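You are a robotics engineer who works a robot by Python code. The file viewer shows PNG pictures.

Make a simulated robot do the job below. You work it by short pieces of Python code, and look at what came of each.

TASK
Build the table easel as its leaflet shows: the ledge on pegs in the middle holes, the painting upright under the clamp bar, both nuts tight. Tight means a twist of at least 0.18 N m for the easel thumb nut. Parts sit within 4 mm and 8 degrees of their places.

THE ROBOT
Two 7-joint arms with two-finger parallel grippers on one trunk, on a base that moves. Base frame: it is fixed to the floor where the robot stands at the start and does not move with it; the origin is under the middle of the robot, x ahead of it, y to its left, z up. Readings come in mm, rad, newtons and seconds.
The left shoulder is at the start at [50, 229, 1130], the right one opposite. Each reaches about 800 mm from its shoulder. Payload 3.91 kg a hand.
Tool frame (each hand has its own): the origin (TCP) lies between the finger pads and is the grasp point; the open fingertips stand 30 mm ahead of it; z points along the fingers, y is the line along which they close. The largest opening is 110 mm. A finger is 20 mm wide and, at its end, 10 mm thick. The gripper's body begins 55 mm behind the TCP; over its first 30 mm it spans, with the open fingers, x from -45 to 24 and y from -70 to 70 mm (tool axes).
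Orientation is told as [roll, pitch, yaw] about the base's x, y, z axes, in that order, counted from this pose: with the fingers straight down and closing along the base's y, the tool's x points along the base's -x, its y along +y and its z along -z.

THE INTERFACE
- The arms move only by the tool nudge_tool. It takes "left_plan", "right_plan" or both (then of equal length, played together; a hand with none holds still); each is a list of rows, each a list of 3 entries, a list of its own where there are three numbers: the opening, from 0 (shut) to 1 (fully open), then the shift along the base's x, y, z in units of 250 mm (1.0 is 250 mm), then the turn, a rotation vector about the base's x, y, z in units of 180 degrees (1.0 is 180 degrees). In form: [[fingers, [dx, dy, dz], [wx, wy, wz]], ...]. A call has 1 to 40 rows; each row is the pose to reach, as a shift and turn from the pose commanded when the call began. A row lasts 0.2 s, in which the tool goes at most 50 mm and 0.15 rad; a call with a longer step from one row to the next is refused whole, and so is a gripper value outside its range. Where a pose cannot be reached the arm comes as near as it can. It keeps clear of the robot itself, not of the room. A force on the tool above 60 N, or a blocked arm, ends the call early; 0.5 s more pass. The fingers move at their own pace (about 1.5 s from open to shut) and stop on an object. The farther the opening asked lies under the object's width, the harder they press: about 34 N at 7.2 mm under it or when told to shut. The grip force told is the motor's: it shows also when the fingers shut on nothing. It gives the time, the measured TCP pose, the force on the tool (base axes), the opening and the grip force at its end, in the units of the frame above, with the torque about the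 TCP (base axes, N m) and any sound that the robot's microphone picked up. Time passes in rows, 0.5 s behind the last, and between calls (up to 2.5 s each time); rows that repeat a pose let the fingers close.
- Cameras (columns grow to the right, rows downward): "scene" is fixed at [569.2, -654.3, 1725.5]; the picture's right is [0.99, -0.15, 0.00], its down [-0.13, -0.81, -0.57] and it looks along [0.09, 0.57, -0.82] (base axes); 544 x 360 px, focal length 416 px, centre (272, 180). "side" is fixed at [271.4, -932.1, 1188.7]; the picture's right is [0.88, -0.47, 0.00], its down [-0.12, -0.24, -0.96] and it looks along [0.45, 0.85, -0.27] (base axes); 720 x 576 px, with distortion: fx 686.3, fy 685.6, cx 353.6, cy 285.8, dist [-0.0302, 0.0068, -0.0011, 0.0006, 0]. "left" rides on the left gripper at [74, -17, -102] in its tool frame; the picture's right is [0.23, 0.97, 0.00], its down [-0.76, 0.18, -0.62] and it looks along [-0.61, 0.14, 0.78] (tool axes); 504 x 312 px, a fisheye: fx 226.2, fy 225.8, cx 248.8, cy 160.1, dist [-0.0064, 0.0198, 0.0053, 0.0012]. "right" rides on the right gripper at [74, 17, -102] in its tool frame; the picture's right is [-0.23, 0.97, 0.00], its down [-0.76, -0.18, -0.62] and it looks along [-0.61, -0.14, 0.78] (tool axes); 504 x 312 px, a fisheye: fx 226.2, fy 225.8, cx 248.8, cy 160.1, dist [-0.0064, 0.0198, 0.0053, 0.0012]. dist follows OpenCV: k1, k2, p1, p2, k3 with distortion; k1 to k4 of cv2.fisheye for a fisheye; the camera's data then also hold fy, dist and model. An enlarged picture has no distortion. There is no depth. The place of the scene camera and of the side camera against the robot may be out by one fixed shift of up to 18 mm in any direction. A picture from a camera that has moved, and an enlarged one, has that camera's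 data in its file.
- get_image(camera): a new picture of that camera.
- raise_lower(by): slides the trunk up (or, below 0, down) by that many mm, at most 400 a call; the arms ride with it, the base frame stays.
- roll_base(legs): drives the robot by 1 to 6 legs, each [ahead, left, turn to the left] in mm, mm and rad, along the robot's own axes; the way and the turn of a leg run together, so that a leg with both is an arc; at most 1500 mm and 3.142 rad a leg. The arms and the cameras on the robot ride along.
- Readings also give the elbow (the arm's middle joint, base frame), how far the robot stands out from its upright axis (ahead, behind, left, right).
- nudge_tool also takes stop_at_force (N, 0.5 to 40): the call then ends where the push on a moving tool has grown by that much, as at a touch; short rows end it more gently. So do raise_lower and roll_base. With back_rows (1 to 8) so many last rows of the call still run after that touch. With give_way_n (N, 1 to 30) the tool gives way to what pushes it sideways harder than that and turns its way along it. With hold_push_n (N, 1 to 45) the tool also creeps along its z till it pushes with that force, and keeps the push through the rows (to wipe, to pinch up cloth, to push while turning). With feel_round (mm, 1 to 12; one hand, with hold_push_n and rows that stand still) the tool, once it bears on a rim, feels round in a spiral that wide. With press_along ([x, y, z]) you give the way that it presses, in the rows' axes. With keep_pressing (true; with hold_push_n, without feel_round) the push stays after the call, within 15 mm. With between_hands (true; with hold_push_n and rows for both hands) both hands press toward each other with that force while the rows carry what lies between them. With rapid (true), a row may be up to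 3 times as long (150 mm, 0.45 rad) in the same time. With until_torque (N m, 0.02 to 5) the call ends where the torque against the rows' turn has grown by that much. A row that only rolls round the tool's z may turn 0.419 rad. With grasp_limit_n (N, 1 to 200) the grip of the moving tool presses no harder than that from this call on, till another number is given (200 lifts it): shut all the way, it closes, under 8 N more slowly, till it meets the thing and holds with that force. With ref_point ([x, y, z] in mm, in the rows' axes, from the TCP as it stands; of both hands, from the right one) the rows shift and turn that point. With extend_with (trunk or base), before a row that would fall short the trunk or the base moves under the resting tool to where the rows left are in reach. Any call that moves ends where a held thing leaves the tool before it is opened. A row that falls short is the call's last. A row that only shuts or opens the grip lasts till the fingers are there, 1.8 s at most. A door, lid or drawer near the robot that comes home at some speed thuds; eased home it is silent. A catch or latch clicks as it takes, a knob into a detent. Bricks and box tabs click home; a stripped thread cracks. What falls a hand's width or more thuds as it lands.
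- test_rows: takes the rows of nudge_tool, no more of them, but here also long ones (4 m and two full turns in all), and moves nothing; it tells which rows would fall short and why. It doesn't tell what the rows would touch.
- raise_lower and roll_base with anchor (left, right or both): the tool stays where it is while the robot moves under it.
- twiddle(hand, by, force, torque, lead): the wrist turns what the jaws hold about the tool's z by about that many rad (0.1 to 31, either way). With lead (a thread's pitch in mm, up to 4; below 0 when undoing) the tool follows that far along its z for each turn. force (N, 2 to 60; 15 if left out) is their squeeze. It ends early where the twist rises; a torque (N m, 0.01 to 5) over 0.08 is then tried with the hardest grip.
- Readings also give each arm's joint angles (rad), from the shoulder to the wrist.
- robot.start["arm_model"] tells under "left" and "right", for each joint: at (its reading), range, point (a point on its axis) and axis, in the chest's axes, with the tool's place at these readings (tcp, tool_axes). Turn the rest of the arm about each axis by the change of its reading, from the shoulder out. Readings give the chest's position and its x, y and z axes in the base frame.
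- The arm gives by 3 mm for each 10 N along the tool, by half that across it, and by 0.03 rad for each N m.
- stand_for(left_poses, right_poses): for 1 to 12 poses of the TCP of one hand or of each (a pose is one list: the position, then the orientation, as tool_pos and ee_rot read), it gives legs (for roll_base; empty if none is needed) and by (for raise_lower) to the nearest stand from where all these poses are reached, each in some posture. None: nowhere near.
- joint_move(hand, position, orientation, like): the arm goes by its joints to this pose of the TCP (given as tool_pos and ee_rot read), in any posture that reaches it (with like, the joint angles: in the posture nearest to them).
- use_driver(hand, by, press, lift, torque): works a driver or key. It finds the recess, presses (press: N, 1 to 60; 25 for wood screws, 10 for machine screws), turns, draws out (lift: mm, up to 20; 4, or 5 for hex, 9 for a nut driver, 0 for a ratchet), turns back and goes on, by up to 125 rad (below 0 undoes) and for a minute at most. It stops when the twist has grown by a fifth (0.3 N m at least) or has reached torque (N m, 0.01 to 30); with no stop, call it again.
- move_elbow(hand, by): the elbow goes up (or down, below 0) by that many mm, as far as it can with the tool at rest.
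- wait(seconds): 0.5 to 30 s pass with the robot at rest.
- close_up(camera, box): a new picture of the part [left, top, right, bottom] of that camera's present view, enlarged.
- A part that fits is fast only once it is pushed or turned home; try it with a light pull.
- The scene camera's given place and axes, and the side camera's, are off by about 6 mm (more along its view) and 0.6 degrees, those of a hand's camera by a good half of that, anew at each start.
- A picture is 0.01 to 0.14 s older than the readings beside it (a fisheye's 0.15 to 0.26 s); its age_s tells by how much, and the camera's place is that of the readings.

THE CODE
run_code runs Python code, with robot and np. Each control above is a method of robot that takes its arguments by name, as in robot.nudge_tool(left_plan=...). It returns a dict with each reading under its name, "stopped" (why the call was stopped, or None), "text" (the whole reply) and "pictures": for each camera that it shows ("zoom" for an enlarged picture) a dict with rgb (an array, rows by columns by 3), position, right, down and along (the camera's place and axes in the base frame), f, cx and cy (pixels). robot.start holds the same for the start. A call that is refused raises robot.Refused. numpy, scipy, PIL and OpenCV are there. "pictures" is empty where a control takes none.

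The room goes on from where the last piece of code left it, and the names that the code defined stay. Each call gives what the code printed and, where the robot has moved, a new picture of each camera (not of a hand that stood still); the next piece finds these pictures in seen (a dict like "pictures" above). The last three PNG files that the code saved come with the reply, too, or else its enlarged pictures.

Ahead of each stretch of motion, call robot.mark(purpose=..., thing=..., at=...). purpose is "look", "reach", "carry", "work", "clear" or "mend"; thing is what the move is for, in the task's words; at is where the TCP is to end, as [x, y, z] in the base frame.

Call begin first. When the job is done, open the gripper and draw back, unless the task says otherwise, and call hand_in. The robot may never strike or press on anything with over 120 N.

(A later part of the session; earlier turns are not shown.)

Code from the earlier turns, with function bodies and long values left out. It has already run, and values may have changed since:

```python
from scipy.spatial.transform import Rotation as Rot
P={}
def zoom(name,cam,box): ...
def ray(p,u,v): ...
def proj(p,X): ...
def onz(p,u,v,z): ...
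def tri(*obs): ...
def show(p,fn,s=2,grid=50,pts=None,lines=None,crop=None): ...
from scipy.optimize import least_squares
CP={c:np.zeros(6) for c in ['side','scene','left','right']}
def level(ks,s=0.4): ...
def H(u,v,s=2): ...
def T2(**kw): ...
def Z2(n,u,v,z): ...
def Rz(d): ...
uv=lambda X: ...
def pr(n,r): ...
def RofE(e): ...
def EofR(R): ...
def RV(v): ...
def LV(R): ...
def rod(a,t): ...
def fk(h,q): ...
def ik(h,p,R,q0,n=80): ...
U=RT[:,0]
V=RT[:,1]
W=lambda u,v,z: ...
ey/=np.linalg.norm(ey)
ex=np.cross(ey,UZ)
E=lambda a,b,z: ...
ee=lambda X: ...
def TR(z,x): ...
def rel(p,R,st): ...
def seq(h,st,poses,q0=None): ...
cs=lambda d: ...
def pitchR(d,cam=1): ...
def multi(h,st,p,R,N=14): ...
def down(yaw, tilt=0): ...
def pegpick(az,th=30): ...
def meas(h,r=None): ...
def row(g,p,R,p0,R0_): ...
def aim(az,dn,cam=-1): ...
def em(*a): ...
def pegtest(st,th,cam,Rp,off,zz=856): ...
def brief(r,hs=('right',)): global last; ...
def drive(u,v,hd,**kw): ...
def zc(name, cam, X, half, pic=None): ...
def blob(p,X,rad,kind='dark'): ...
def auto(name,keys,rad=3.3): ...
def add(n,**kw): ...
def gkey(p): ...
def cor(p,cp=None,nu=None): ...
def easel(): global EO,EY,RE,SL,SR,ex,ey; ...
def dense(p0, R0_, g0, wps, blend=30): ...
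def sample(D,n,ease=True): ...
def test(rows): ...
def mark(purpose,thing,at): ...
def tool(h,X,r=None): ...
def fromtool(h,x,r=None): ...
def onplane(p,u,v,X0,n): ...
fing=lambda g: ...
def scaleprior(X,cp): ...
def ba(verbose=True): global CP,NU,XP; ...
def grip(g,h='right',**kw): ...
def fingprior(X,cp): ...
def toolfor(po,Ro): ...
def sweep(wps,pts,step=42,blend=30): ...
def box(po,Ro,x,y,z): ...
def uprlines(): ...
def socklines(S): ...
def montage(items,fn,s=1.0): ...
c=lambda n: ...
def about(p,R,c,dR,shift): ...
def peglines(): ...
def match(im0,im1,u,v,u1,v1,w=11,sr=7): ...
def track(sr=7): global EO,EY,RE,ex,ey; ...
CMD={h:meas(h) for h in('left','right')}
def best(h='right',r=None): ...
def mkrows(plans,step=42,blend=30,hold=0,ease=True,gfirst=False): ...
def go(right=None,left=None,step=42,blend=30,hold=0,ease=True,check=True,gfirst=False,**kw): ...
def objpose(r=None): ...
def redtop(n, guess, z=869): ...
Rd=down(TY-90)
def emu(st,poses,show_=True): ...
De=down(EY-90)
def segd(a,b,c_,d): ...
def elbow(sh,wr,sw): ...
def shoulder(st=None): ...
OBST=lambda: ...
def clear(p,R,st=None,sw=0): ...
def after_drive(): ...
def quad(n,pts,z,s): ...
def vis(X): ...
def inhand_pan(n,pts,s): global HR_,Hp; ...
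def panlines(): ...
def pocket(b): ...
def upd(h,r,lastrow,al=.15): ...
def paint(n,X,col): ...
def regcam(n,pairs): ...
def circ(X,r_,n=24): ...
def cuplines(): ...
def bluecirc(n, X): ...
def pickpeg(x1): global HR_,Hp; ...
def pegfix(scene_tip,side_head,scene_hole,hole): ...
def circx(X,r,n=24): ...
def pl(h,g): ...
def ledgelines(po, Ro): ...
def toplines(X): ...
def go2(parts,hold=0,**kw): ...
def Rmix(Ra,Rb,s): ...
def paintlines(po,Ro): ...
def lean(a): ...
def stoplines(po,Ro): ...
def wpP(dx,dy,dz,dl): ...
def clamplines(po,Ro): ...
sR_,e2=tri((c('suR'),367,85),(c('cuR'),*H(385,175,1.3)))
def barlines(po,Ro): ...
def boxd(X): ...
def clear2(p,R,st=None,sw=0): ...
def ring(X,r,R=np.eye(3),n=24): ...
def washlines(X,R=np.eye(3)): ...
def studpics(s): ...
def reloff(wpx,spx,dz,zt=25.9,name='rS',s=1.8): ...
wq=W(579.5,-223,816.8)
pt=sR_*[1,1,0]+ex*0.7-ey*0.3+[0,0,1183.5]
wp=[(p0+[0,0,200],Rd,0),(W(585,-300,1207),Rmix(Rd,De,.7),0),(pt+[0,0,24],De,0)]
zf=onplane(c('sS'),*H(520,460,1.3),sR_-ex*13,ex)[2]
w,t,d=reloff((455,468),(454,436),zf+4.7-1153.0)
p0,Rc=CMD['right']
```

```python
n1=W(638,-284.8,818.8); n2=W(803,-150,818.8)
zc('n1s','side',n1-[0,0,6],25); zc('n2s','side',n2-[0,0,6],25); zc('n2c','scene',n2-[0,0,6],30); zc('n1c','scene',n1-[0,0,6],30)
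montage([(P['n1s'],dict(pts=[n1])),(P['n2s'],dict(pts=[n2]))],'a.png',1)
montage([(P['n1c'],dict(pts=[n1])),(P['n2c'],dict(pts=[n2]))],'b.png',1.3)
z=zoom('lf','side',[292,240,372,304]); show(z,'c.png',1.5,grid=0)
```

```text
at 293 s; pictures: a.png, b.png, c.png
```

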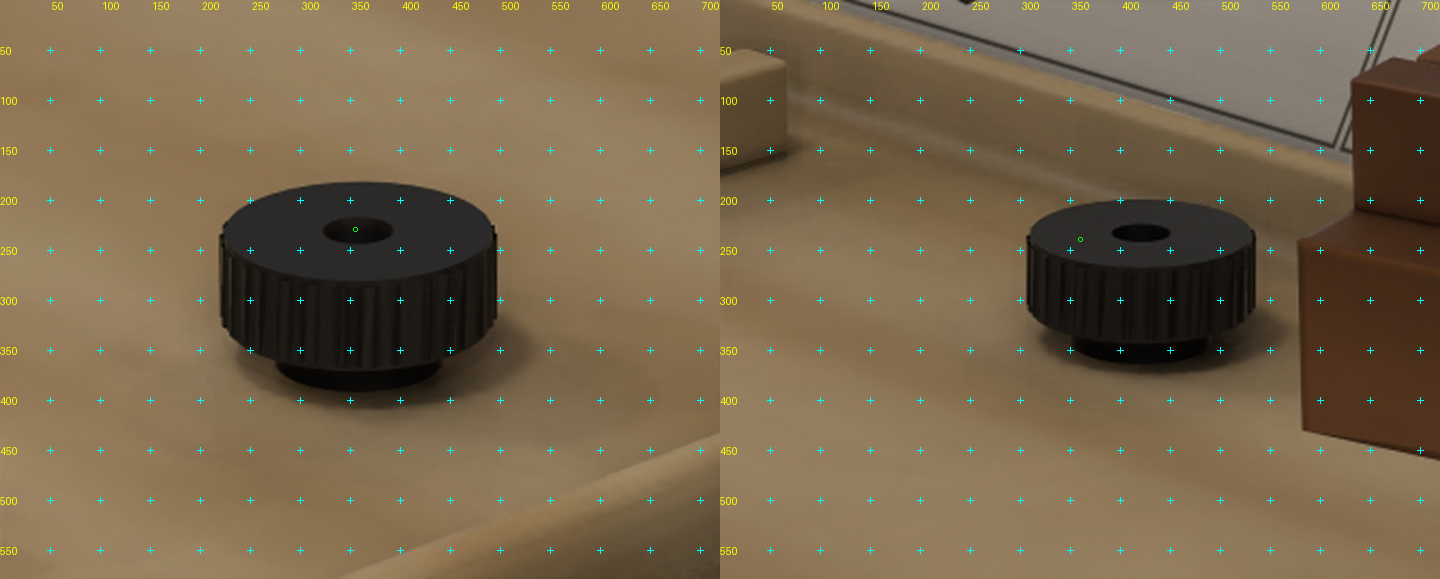

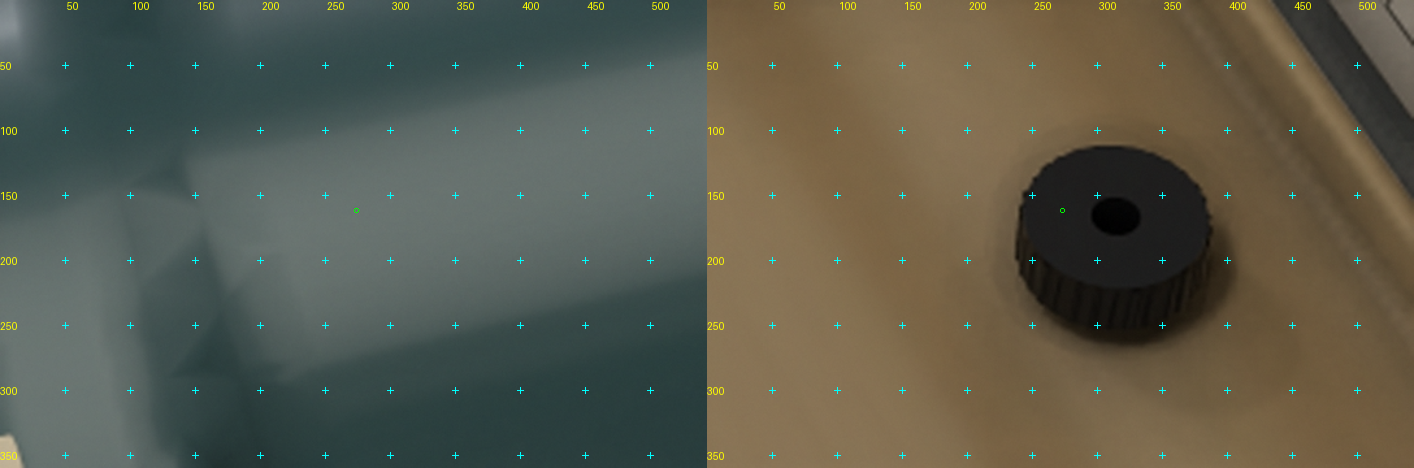

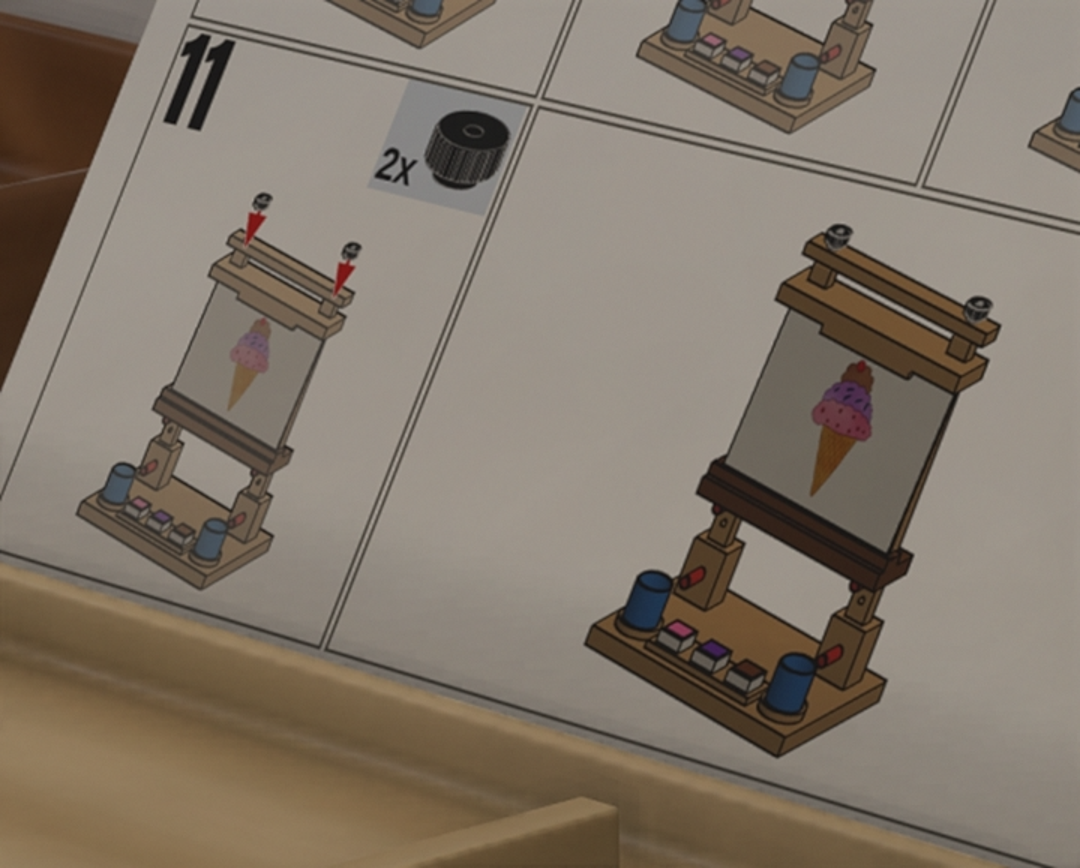

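```python
n2,e=tri((c('n2s'),421,232),(c('n2c'),*H(409,217,1.3))); print(uv(n2),e)
n1=onz(c('n1s'),358,230.5,n2[2]); print(uv(n1))
p0,Rc=CMD['right']
pg=n2*[1,1,0]+U*0.3-V*0.5+[0,0,838.7]
wp=[(p0+[0,0,40],Rc,0.19),(W(720,-330,1200),Rmix(De,Rd,.5),0.3),(W(790,-165,1040),Rd,0.3),(pg+[0,0,70],Rd,0.3),(pg+[0,0,19],Rd,0.3)]
def pathcheck(wp,blend=30,n=16):
    D=dense(*CMD['right'],0,wp,blend); S,_=sample(D,n,True)
    for x in S:
        R=Rot.from_quat(x[3:7]).as_matrix()
        print(uv(x[:3]),min(clear2(x[:3],R,sw=sw)[0] for sw in (-5,0,10,20)),round(min(boxd(x[:3]+R@np.array(q_,float)) for q_ in [(a,b,30) for a in(-10,10) for b in (-25,0,25)]+[(-46,b,-55) for b in(-70,0,70)])))
pathcheck(wp)
```

```text
[ 808.67 -154.15  819.29] [0.2, 0.2]
[ 637.1  -286.04  819.29]
[ 660.86 -612.02 1199.73] 185 15
[ 670.37 -566.65 1210.86] 198 35
[ 680.76 -517.12 1208.59] 188 37
[ 691.15 -467.59 1206.31] 177 40
[ 701.53 -418.07 1204.04] 169 49
[ 711.92 -368.54 1201.77] 162 68
[ 724.09 -321.63 1189.58] 148 98
[ 738.77 -285.76 1157.1 ] 124 103
[ 753.53 -250.97 1123.36] 103 120
[ 768.29 -216.18 1089.63] 84 152
[ 783.01 -181.58 1055.69] 70 189
[ 794.19 -162.73 1010.96] 59 212
[ 801.42 -158.77  960.98] 54 228
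[ 807.68 -155.35  910.84] 62 225
[ 808.97 -154.65  875.43] 74 225
[ 808.97 -154.65  857.7 ] 82 225
at 293 s; pictures: none, as the robot has not moved
```

```python
mark('clear','washer',p0+[0,0,40])
grip(0.19)
mark('reach','thumb nut',pg)
r=go(right=wp,blend=30,hold=3)
def nutlines(X,R=np.eye(3)): z=R[:,2]; return [ring(X,12,R),ring(X,3,R),ring(X-z*9,12,R),ring(X-z*13,7.2,R)]
zc('s17','side',n2+[0,0,4],35); zc('r17','right',n2,35); zc('sS','side',sR_-[0,0,6],22); zc('cS','scene',sR_-[0,0,6],25)
L=nutlines(n2)+fing(33.3)
show(c('s17'),'a.png',1.2,lines=L); show(c('r17'),'b.png',1.5,lines=L); montage([(P['sS'],dict(pts=[sR_])),(P['cS'],dict(pts=[sR_]))],'c.png',1)
```

```text
right p [ 803.9 -408.5 1172.8] uv [ 659.13 -615.37 1172.8 ] E [  -1.97  -95.04 1172.8 ] rot [  0.06  -0.17 -62.11] F [0.1, 0.2, 0.1] T [-0.01, 0.02, 0.0] gap 20.5 grip 0.2
   q [1.745, 1.344, -1.47, 0.934, -1.707, 1.81, -2.112] elbow uv [ 390.36 -498.99 1294.7 ]
   stopped: None | t 293.9 chest [195.5, 68.4, 1275.8]
   > right joints allow a turn about the tool's z of: [5.061, -0.873]
   > stops so far: 1
23 rows
right p [821.2  76.5 856.8] uv [ 810.22 -154.18  856.8 ] E [238.83 326.32 856.8 ] rot [ -0.11  -0.11 -73.45] F [0.3, -0.3, -0.8] T [-0.01, 0.03, -0.03] gap 33.9 grip 0.1
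   q [1.192, 0.347, -1.63, 0.74, -1.679, 1.187, -1.061] elbow uv [ 562.21 -273.5  1162.5 ]
   stopped: None | t 298.6 chest [194.6, 67.4, 1273.5]
   > right joints allow a turn about the tool's z of: [4.014, -1.92]
   > stops so far: 1
   meas-cmd (E axes) [ 0.94 -0.42 -1.06] [-0.05  0.2   0.38]
at 299 s; pictures: scene, right, side, a.png, b.png, c.png
```

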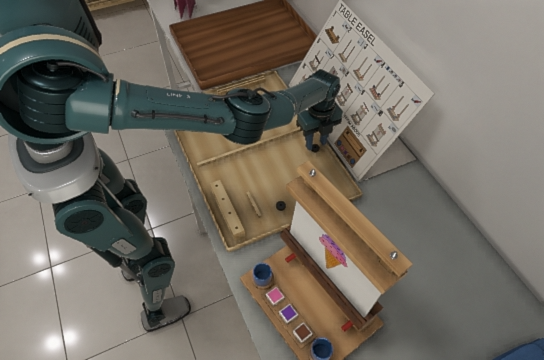

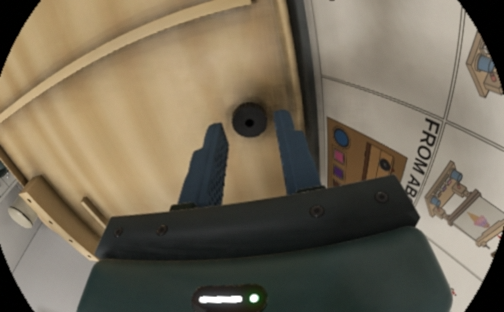

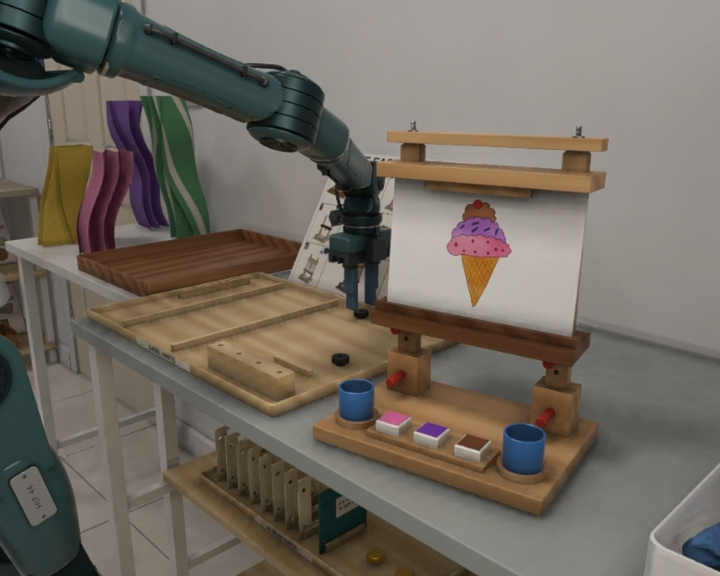

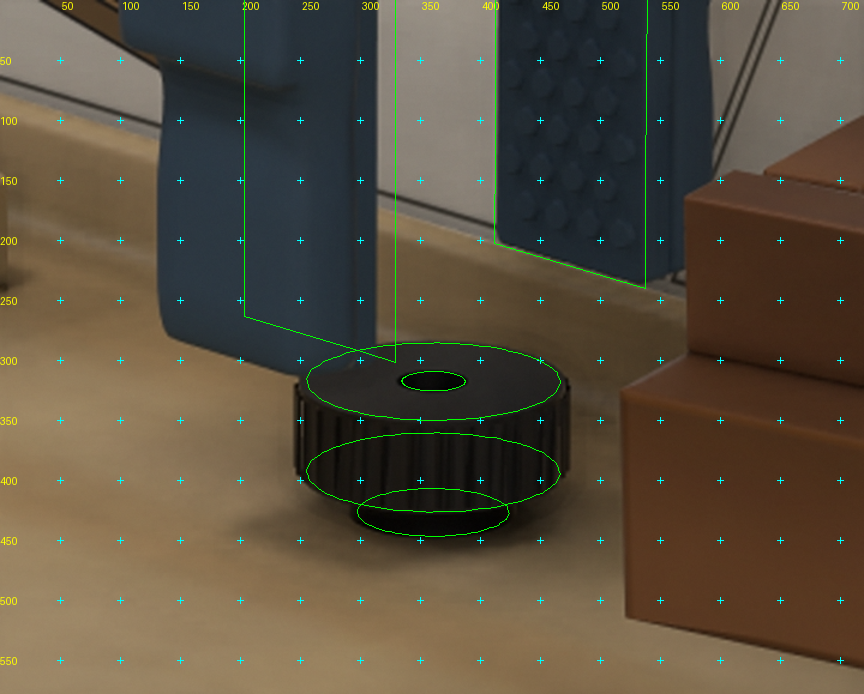

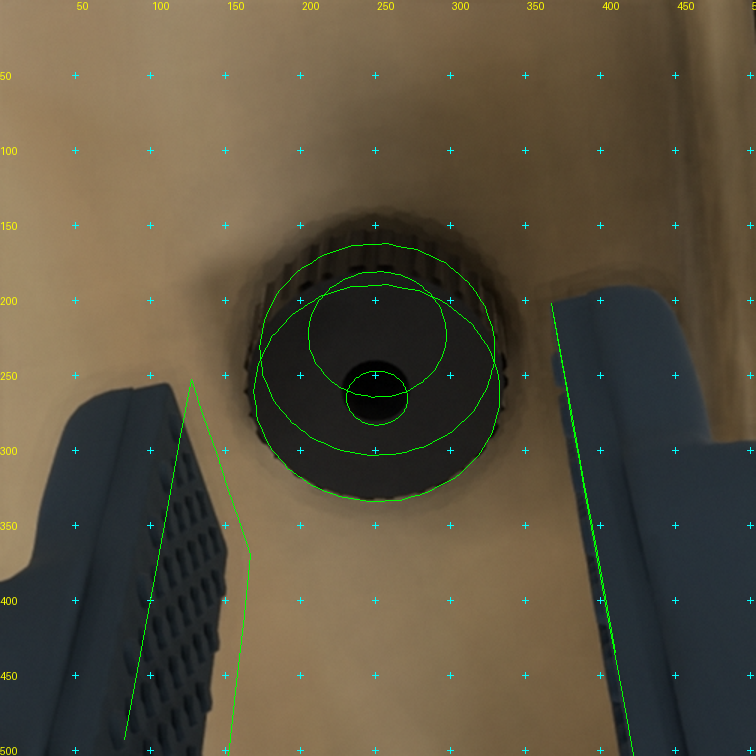

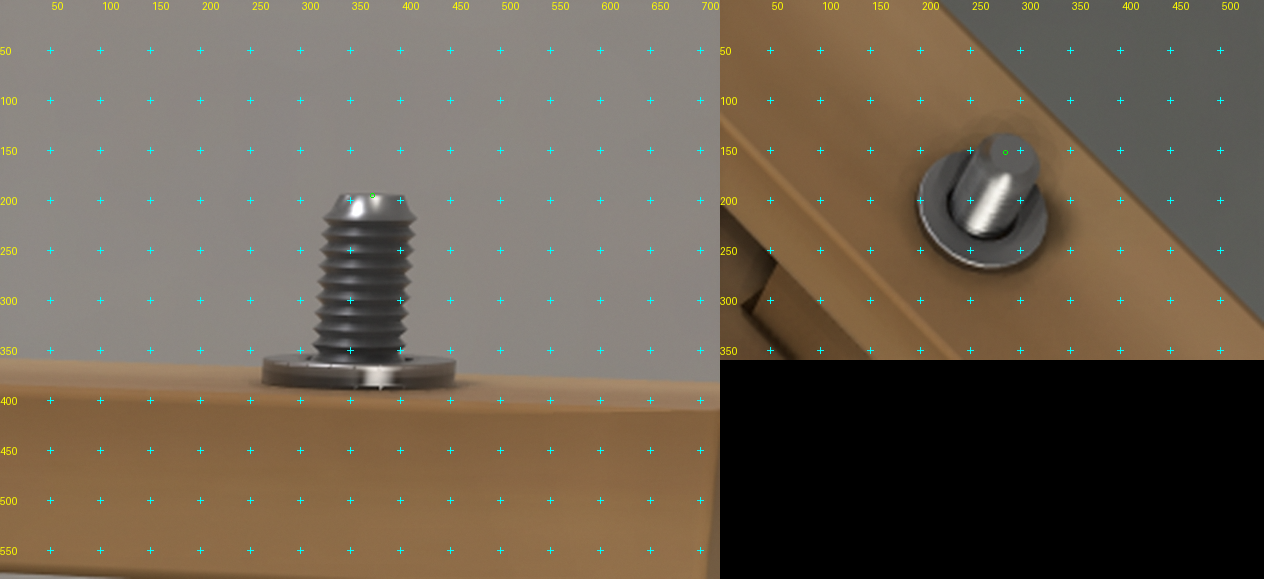

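```python
An=np.array([[-0.23,0.97,0],[-0.76,-0.18,-0.62],[-0.61,-0.14,0.78]]).T
pos_=np.array([74,17,-102.]); al=np.array([-74,-17,0.])/np.hypot(74,17)
def camtool():
    f=robot.get_image(camera='right')['pictures']['right']; A=np.stack([f['right'],f['down'],f['along']],1)
    pm,Rm=meas('right'); return f,Rm.T@A,Rm.T@(np.array(f['position'])-pm)
f,At,pt_=camtool(); np.set_printoptions(precision=4); print(At.T,pt_); np.set_printoptions(precision=2)
print(np.array(f['position'])-np.array(P['r17']['position']), CP['right'])
```

```text
[[-0.2288  0.9735  0.0021]
 [-0.7623 -0.1779 -0.6223]
 [-0.6054 -0.1439  0.7829]] [  73.2031   16.0789 -100.279 ]
[0. 0. 0.] [-0.59 -1.22 -4.51  0.   -0.   -0.  ]
at 299 s; pictures: none, as the robot has not moved
```

```python
th0=np.radians(38.5); hx=np.array([-74,-17,0])/np.hypot(74,17)
a_al=hx*np.sin(th0)+np.array([0,0,np.cos(th0)]); a_r=np.array([-17,74,0])/np.hypot(74,17); An=np.stack([a_r,np.cross(a_al,a_r),a_al],1)
def toolcam(name):
    # the close-up's calibrated camera, in the tool's frame (free of the pose noise); robot must not have moved since
    f=robot.get_image(camera='right')['pictures']['right']; assert np.allclose(f['position'],P[name]['position'])
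    A=np.stack([f['right'],f['down'],f['along']],1); R=A@An.T; p=np.array(f['position'])-R@pos_
    q=c(name); q['position']=R.T@(q['position']-p)
    for k in('right','down','along'): q[k]=R.T@q[k]
    return q
q=toolcam('r17')
for px in((167,383),(227,550),(552,302)): print(onz(q,*H(*px,1.5),30))
print('nut',[onz(q,*H(375.5,389,1.5),z) for z in (37.3,38.3)])
zf=onplane(c('s17'),*H(646,287,1.2),W(826.5,0,0),U); print(uv(zf))
```

```text
[  9.79 -17.88  30.  ]
[ -9.55 -17.62  30.  ]
[ 9.97 18.25 30.  ]
nut [array([ 0.94, -0.02, 37.3 ]), array([ 0.39, -0.14, 38.3 ])]
[ 826.5  -164.59  827.04]
at 299 s; pictures: none, as the robot has not moved
```

```python
p0,Rc=CMD['right']
r=go2([([(p0-U*0.3+V*0.3-[0,0,18.5],Rc,0.3)],5,1,False)],hold=1,stop_at_force=4)
zc('r18','right',n2,30); zc('s18','side',n2-[0,0,2],30)
q=toolcam('r18'); L=nutlines(np.array([0.15,0.2,19.6]),np.diag([1.,-1,-1])); L[0]=ring(np.array([0.15,0.2,19.6]),12.8)
show(q,'a.png',1.6,lines=L[:2]); show(c('s18'),'b.png',1.2)
```

```text
5 rows
right p [818.   76.3 838.4] uv [ 807.09 -153.48  838.4 ] E [235.9  327.63 838.4 ] rot [ -0.11  -0.11 -73.57] F [-0.7, -0.2, -0.1] T [-0.02, 0.05, -0.01] gap 33.9 grip 0.0
   q [1.161, 0.314, -1.63, 0.674, -1.677, 1.155, -1.091] elbow uv [ 555.33 -264.54 1152.6 ]
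   stopped: None | t 299.8 chest [194.7, 67.4, 1273.5]
   > right joints allow a turn about the tool's z of: [4.014, -1.92]
   > stops so far: 1
   meas-cmd (E axes) [-1.05  0.3  -0.59] [-0.02  0.13  0.24]
at 300 s; pictures: scene, right, side, a.png, b.png
```

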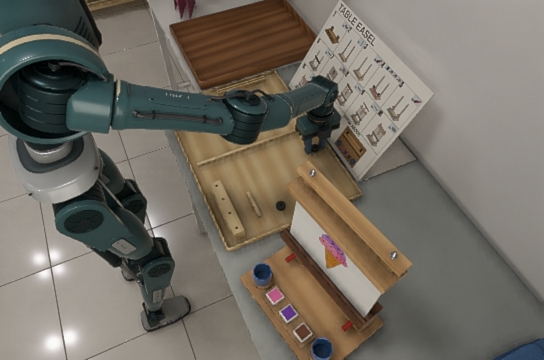

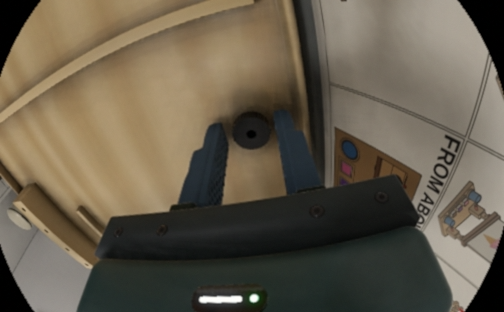

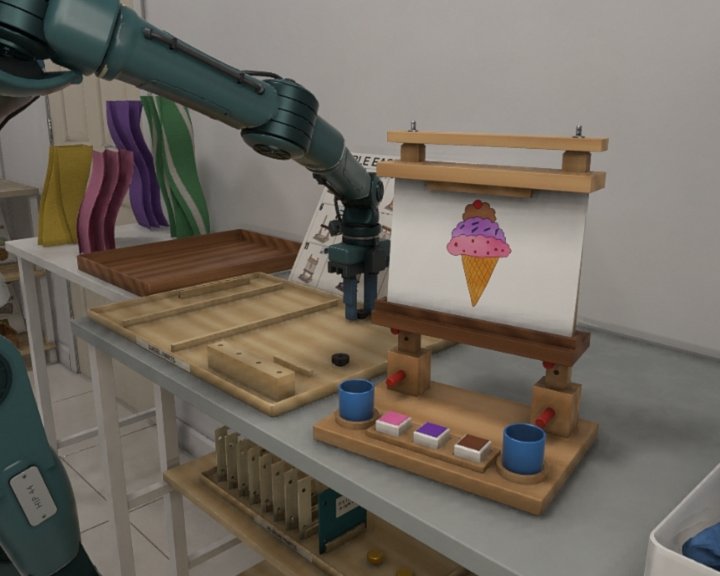

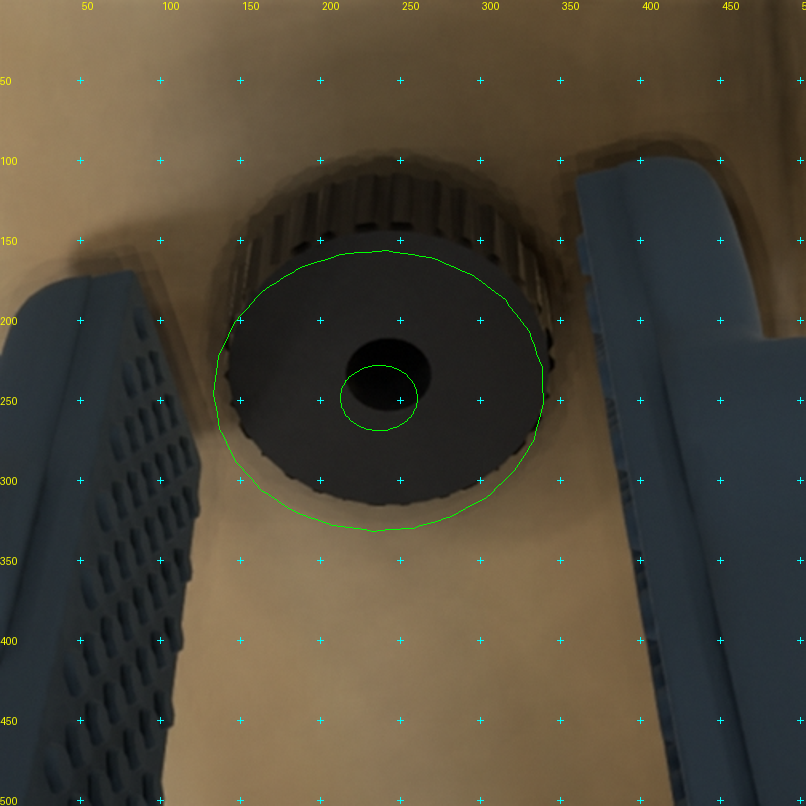

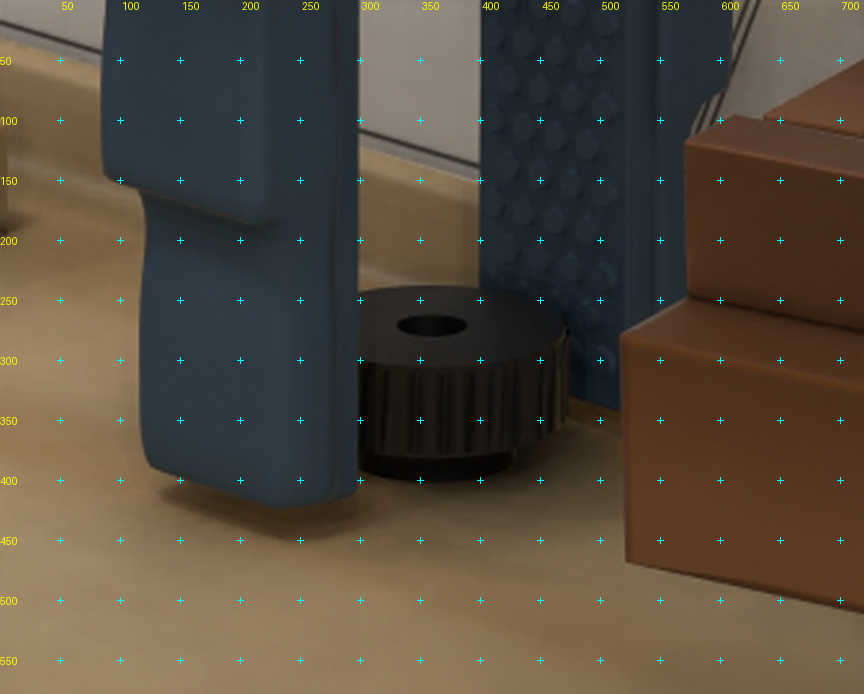

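```python
zf=onplane(c('s18'),*H(352,495,1.2),W(807.8-18,0,0),U); print(uv(zf))
nt=onplane(c('s18'),*H(432,325,1.2),n2,U); print(uv(nt))
dep=zf[2]+30-nt[2]; print(dep, onz(q,*H(388.3,374,1.6),dep))
for px in((132,271),(202,465),(576,176)): print(onz(q,*H(*px,1.6),30))
```

```text
[ 789.8  -162.52  808.83]
[ 808.67 -153.91  819.26]
19.573207236235817 [ 2.11  1.42 19.57]
[  9.73 -17.84  30.  ]
[ -9.65 -17.55  30.  ]
[10.04 18.1  30.  ]
at 300 s; pictures: none, as the robot has not moved
```

```python
p0,Rc=CMD['right']
r=go2([([(p0+U*1.0+V*1.8,Rc,0.3)],1.2,1,False)],hold=1,stop_at_force=4)
zc('r18','right',n2,30); q=toolcam('r18'); show(q,'a.png',1.6,lines=L[:2])
```

```text
3 rows
right p [821.1  78.3 839.2] uv [ 810.62 -152.42  839.2 ] E [239.58 327.96 839.2 ] rot [ -0.11  -0.11 -73.45] F [0.6, -0.7, -0.8] T [0.01, 0.03, -0.06] gap 33.9 grip 0.1
   q [1.161, 0.297, -1.627, 0.644, -1.674, 1.157, -1.107] elbow uv [ 558.34 -259.16 1153.4 ]
   stopped: None | t 300.8 chest [194.6, 67.4, 1273.5]
   > right joints allow a turn about the tool's z of: [4.014, -1.92]
   > stops so far: 1
   meas-cmd (E axes) [ 0.87 -0.67 -0.12] [-0.05  0.13  0.32]
at 301 s; pictures: scene, side, a.png
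```

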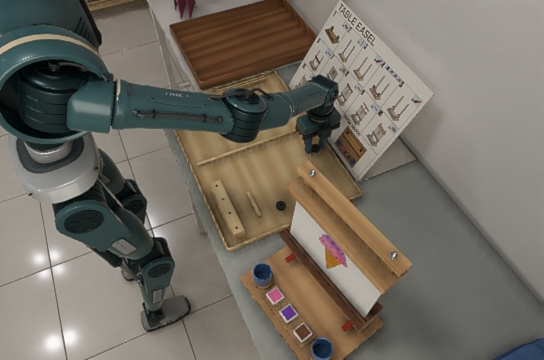

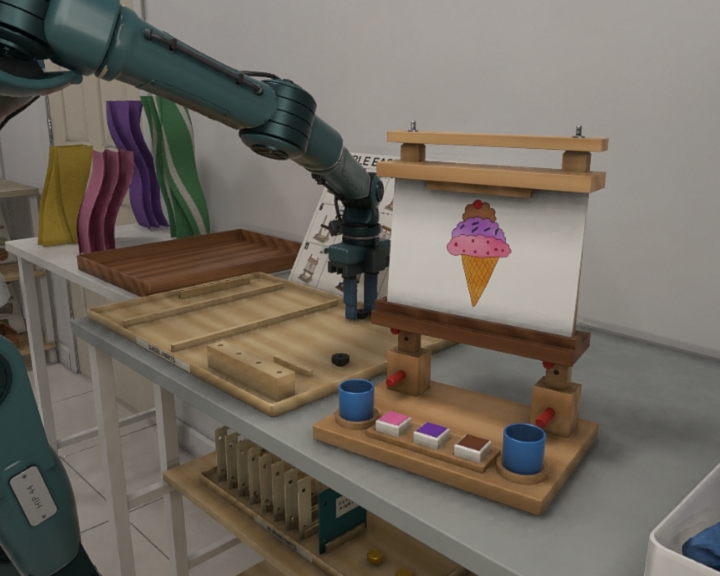

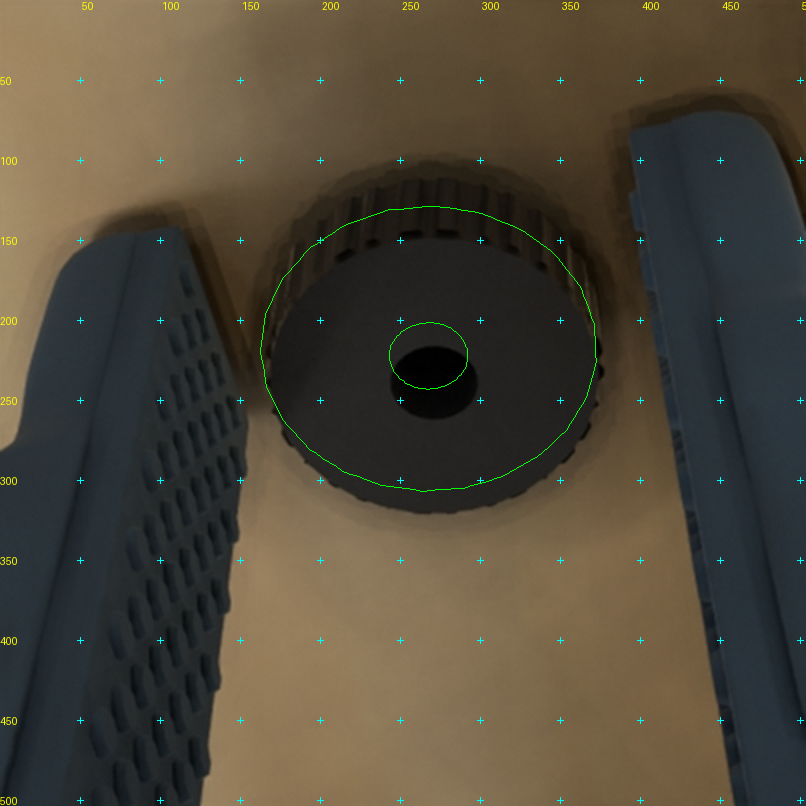

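```python
old=P['s18']; zc('s19','side',n2-[0,0,2],30); zc('c19','scene',n2,40)
print(onz(q,*H(434,382,1.6),19.8))
def fl(p,R,g): return [[p+R@np.array([a,s*g/2,z]) for a,z in [(-10,-20),(-10,30),(10,30),(10,-20)]] for s in(1,-1)]
L2=fl(n2*[1,1,0]+[0,0,838.8],Rd,35.8)
show(c('s19'),'a.png',1.2,lines=L2); show(c('c19'),'b.png',1.6,lines=L2)
```

```text
[-2.36  0.07 19.8 ]
at 301 s; pictures: a.png, b.png
```

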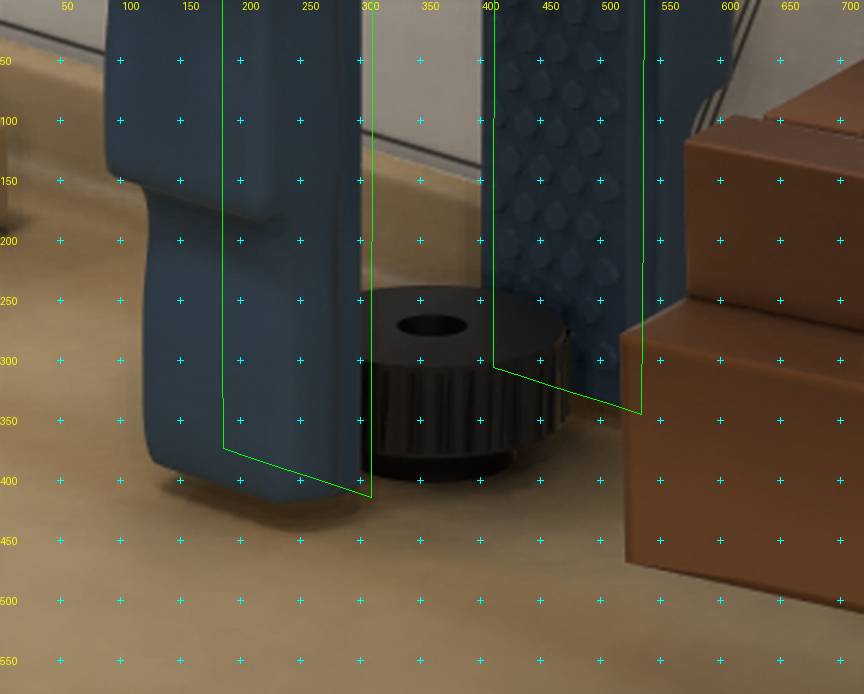

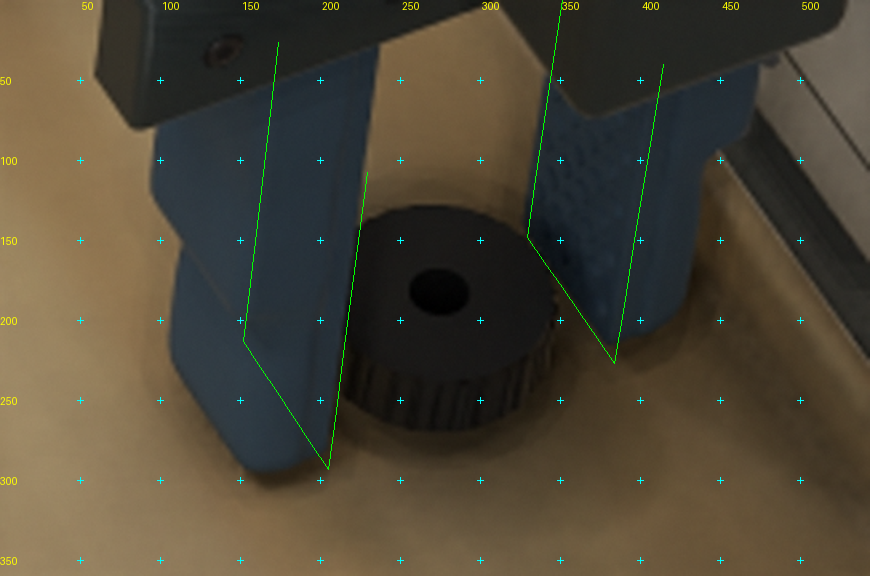

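```python
p0,Rc=CMD['right']
r=go2([([(p0-V*2.3,Rc,0.3)],1.2,1,False)],stop_at_force=4)
grip(0,grasp_limit_n=200)
zc('r18','right',n2,30); q=toolcam('r18'); show(q,'a.png',1.6,lines=L[:2])
zc('s19','side',n2-[0,0,2],30); show(c('s19'),'b.png',1.2)
```

```text
2 rows
right p [820.3  75.6 837.6] uv [ 809.1  -154.79  837.6 ] E [237.61 325.94 837.6 ] rot [ -0.11  -0.11 -73.57] F [-0.1, -0.4, 0.4] T [0.0, -0.02, -0.02] gap 33.9 grip 0.1
   q [1.161, 0.307, -1.628, 0.66, -1.676, 1.155, -1.1] elbow uv [ 559.15 -262.83 1150.7 ]
   stopped: None | t 301.6 chest [194.6, 67.4, 1273.5]
   > right joints allow a turn about the tool's z of: [4.014, -1.92]
   > stops so far: 1
   meas-cmd (E axes) [-0.36  0.16 -0.84] [-0.03  0.07  0.2 ]
right p [820.4  75.5 837.5] uv [ 809.17 -154.92  837.5 ] E [237.66 325.8  837.5 ] rot [ -0.17  -0.06 -74.2 ] F [-1.1, -0.5, 1.1] T [-0.03, 0.01, 0.01] gap 24.0 grip 34.2
   q [1.161, 0.307, -1.628, 0.66, -1.676, 1.155, -1.091] elbow uv [ 559.15 -262.83 1150.7 ]
   stopped: None | t 302.2 chest [194.6, 67.4, 1273.5]
   > right joints allow a turn about the tool's z of: [4.014, -1.92]
   > stops so far: 1
at 302 s; pictures: scene, right, side, a.png, b.png
```

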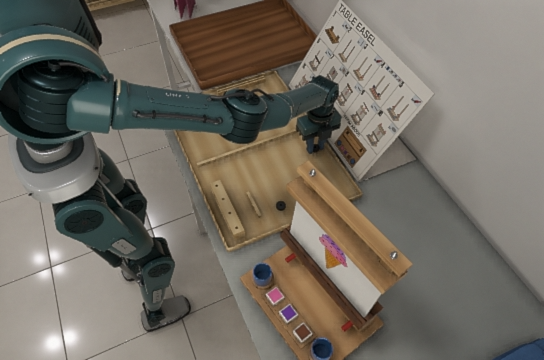

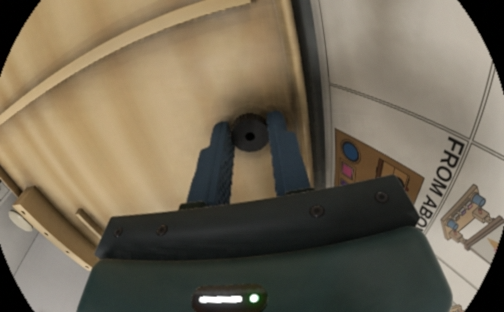

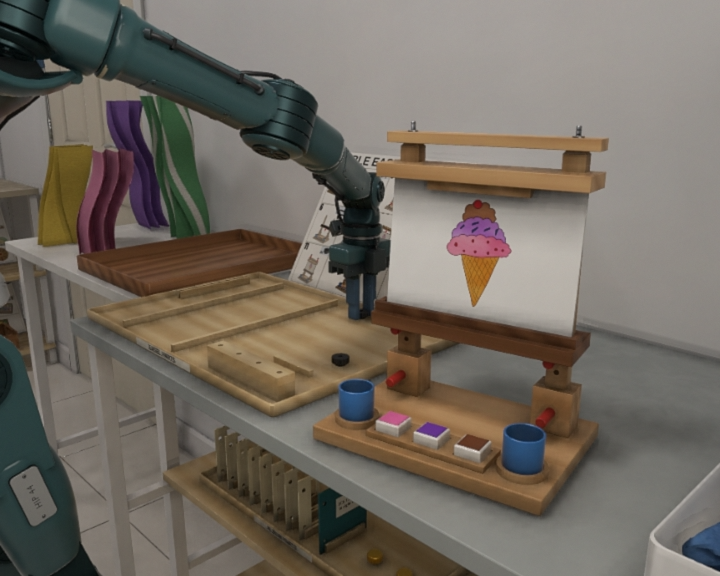

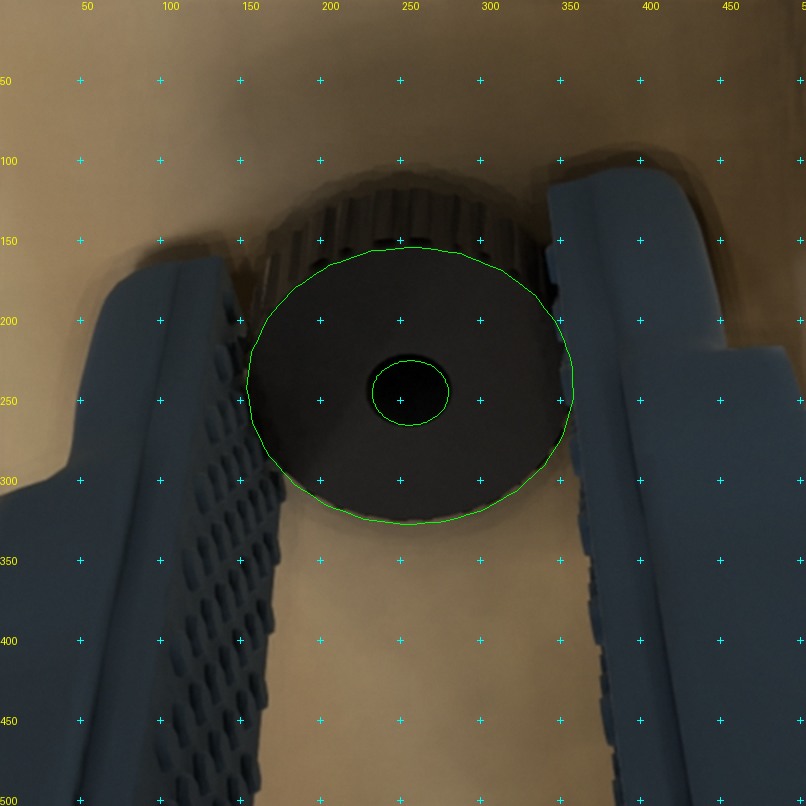

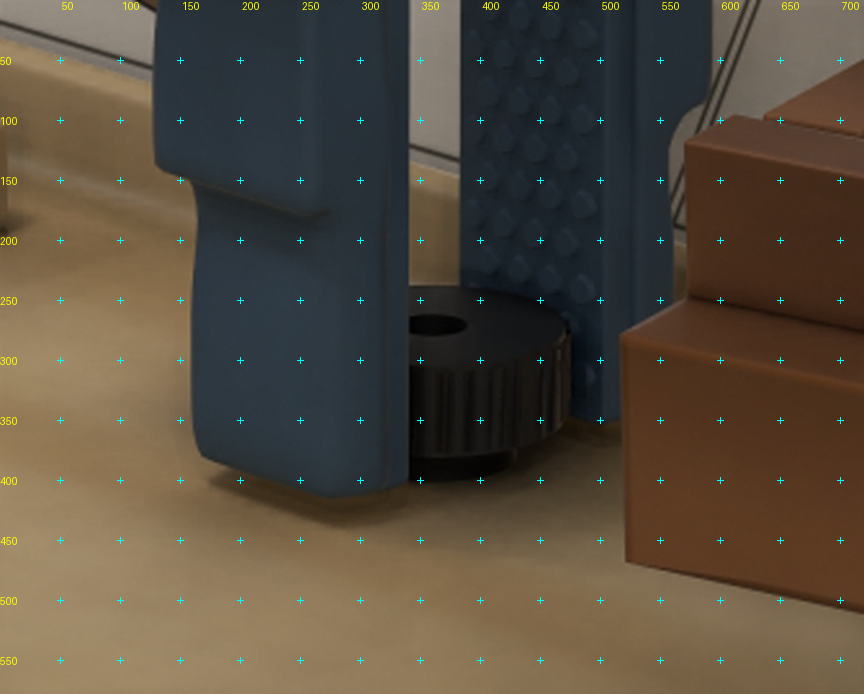

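```python
p0,Rc=CMD['right']
pt=sR_*[1,1,0]+ex*0.6-ey*0.7+[0,0,1189.3]
mark('carry','thumb nut',pt-[0,0,4])
wp=[(p0+[0,0,120]-U*10,Rd,0),(W(760,-220,1130),Rmix(Rd,De,.3),0),(W(715,-380,1213),Rmix(Rd,De,.7),0),(pt+[0,0,22],De,0)]
pathcheck(wp,50,12)
r=go2([(wp,42,50,True),([(pt+[0,0,6],De,0)],8,1,False),([(pt,De,0)],3,1,False)],hold=3)
studpics(sR_)
```

```text
[ 806.61 -154.93  876.46] 72 224
[ 799.98 -157.34  944.72] 53 225
[ 787.87 -174.38 1009.96] 55 198
[ 773.3  -198.23 1072.71] 74 170
[ 757.64 -232.02 1129.7 ] 103 139
[ 740.88 -287.97 1165.26] 129 108
[ 724.24 -347.31 1195.59] 153 84
[ 707.7  -411.61 1211.96] 172 60
[ 692.02 -478.48 1212.29] 182 45
[ 676.41 -545.37 1211.81] 197 40
[ 665.48 -592.2  1211.47] 195 26
[ 660.02 -615.61 1211.3 ] 194 26
28 rows
right p [ 805.1 -409.  1189.8] uv [ 660.14 -616.18 1189.8 ] E [  -1.14  -96.04 1189.8 ] rot [ -0.06   0.06 -62.51] F [0.6, 0.2, -0.1] T [0.03, -0.01, -0.03] gap 24.0 grip 34.0
   q [1.838, 1.321, -1.529, 0.899, -1.712, 1.848, -2.119] elbow uv [ 395.66 -497.92 1302.2 ]
   stopped: None | t 307.9 chest [195.1, 68.6, 1274.7]
   > right joints allow a turn about the tool's z of: [5.061, -0.873]
   > stops so far: 1
   meas-cmd (E axes) [ 0.25 -0.62  0.52] [-0.    0.1  -0.22]
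at 308 s; pictures: scene, right, side, a.png, b.png, c.png
```

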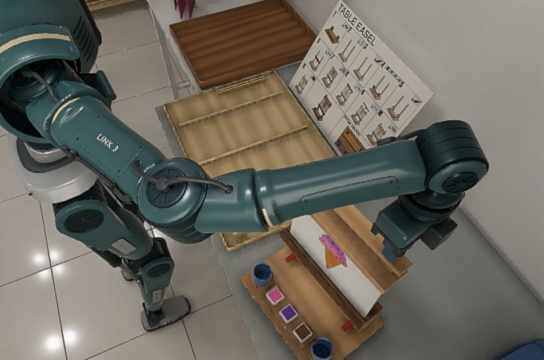

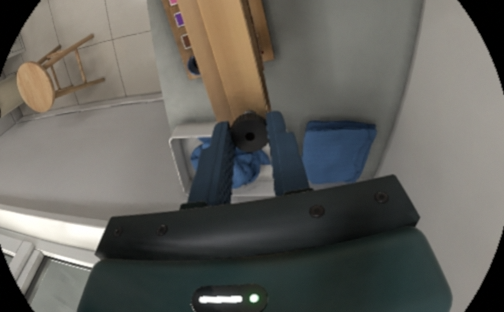

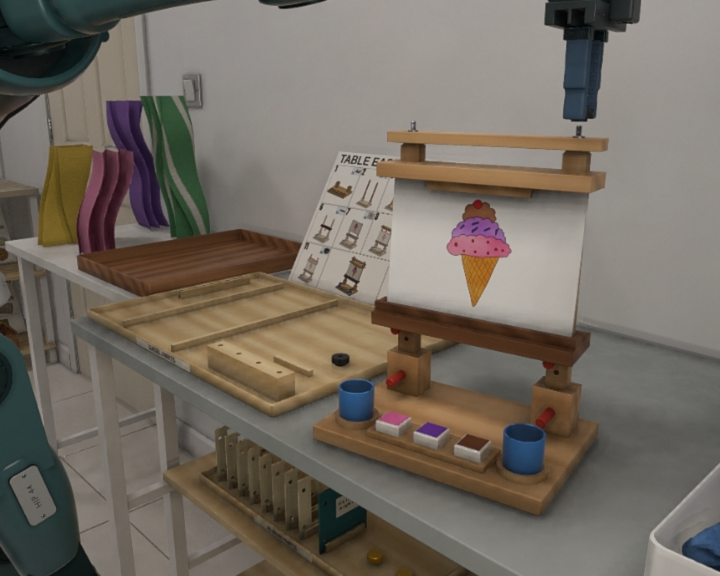

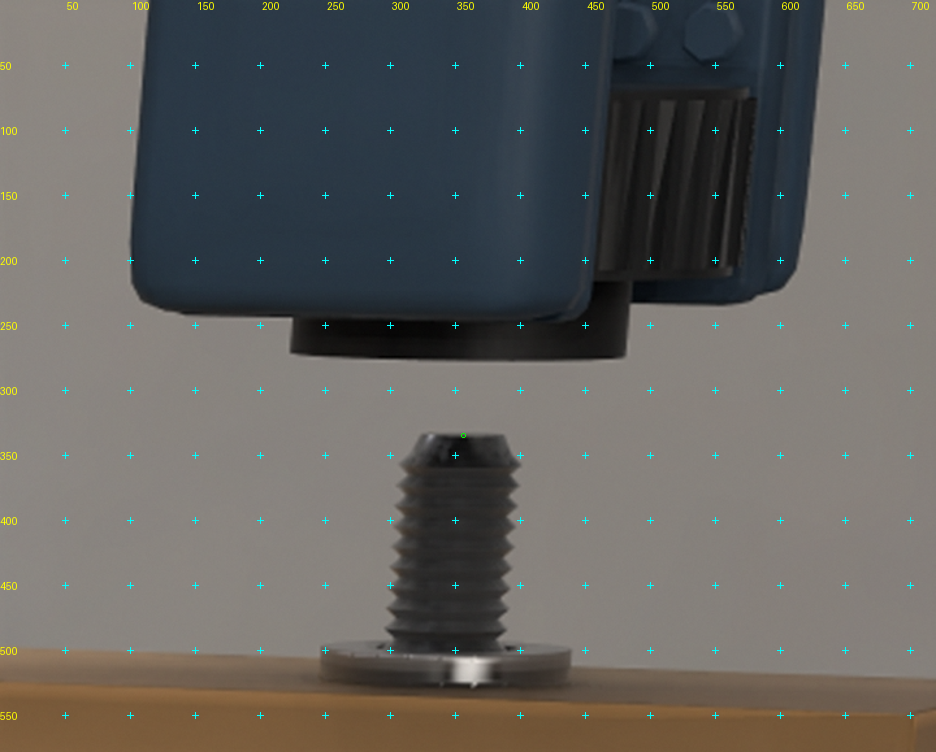

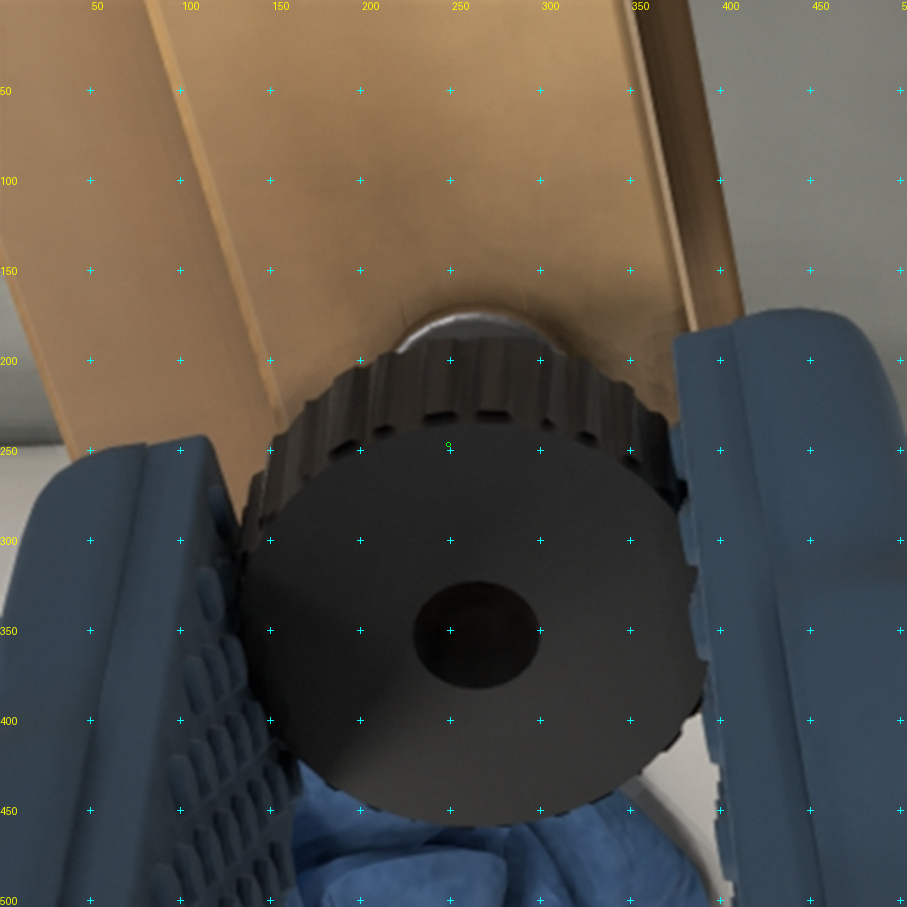

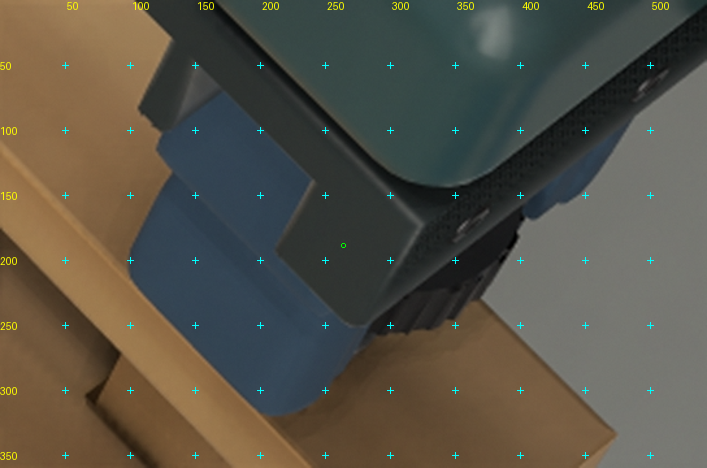

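```python
nb=onplane(c('sS'),*H(458,354.5,1.3),sR_,ex); st_=onplane(c('sS'),*H(463.5,434,1.3),sR_,ex); print(ee(nb),ee(st_))
q=toolcam('rS'); dep=19.6+13+(nb[2]-1141.0)
pts=np.array([onz(q,*H(*k,1.8),dep)[:2] for k in((397,350),(435,320),(478,311),(520,319),(566,353))])
f_=least_squares(lambda x:np.linalg.norm(pts-x,axis=1)-6.0,[0,0]); print('washer in tool',f_.x,f_.fun)
print('nut in tool',onz(q,*H(476.5,634,1.8),19.6))
for k in((128,0),(283,420),(628,0),(690,320)): print(onz(q,*H(*k,1.8),dep))
```

```text
[  -1.75  -94.16 1156.93] [  -1.75  -94.77 1153.08]
washer in tool [-0.94  0.23] [ 0.08  0.01 -0.05 -0.07  0.12]
nut in tool [ 0.47  0.25 19.6 ]
[ 27.73 -13.6   48.53]
[  0.4  -11.99  48.53]
[21.5  13.75 48.53]
[ 1.47 13.78 48.53]
at 308 s; pictures: none, as the robot has not moved
```

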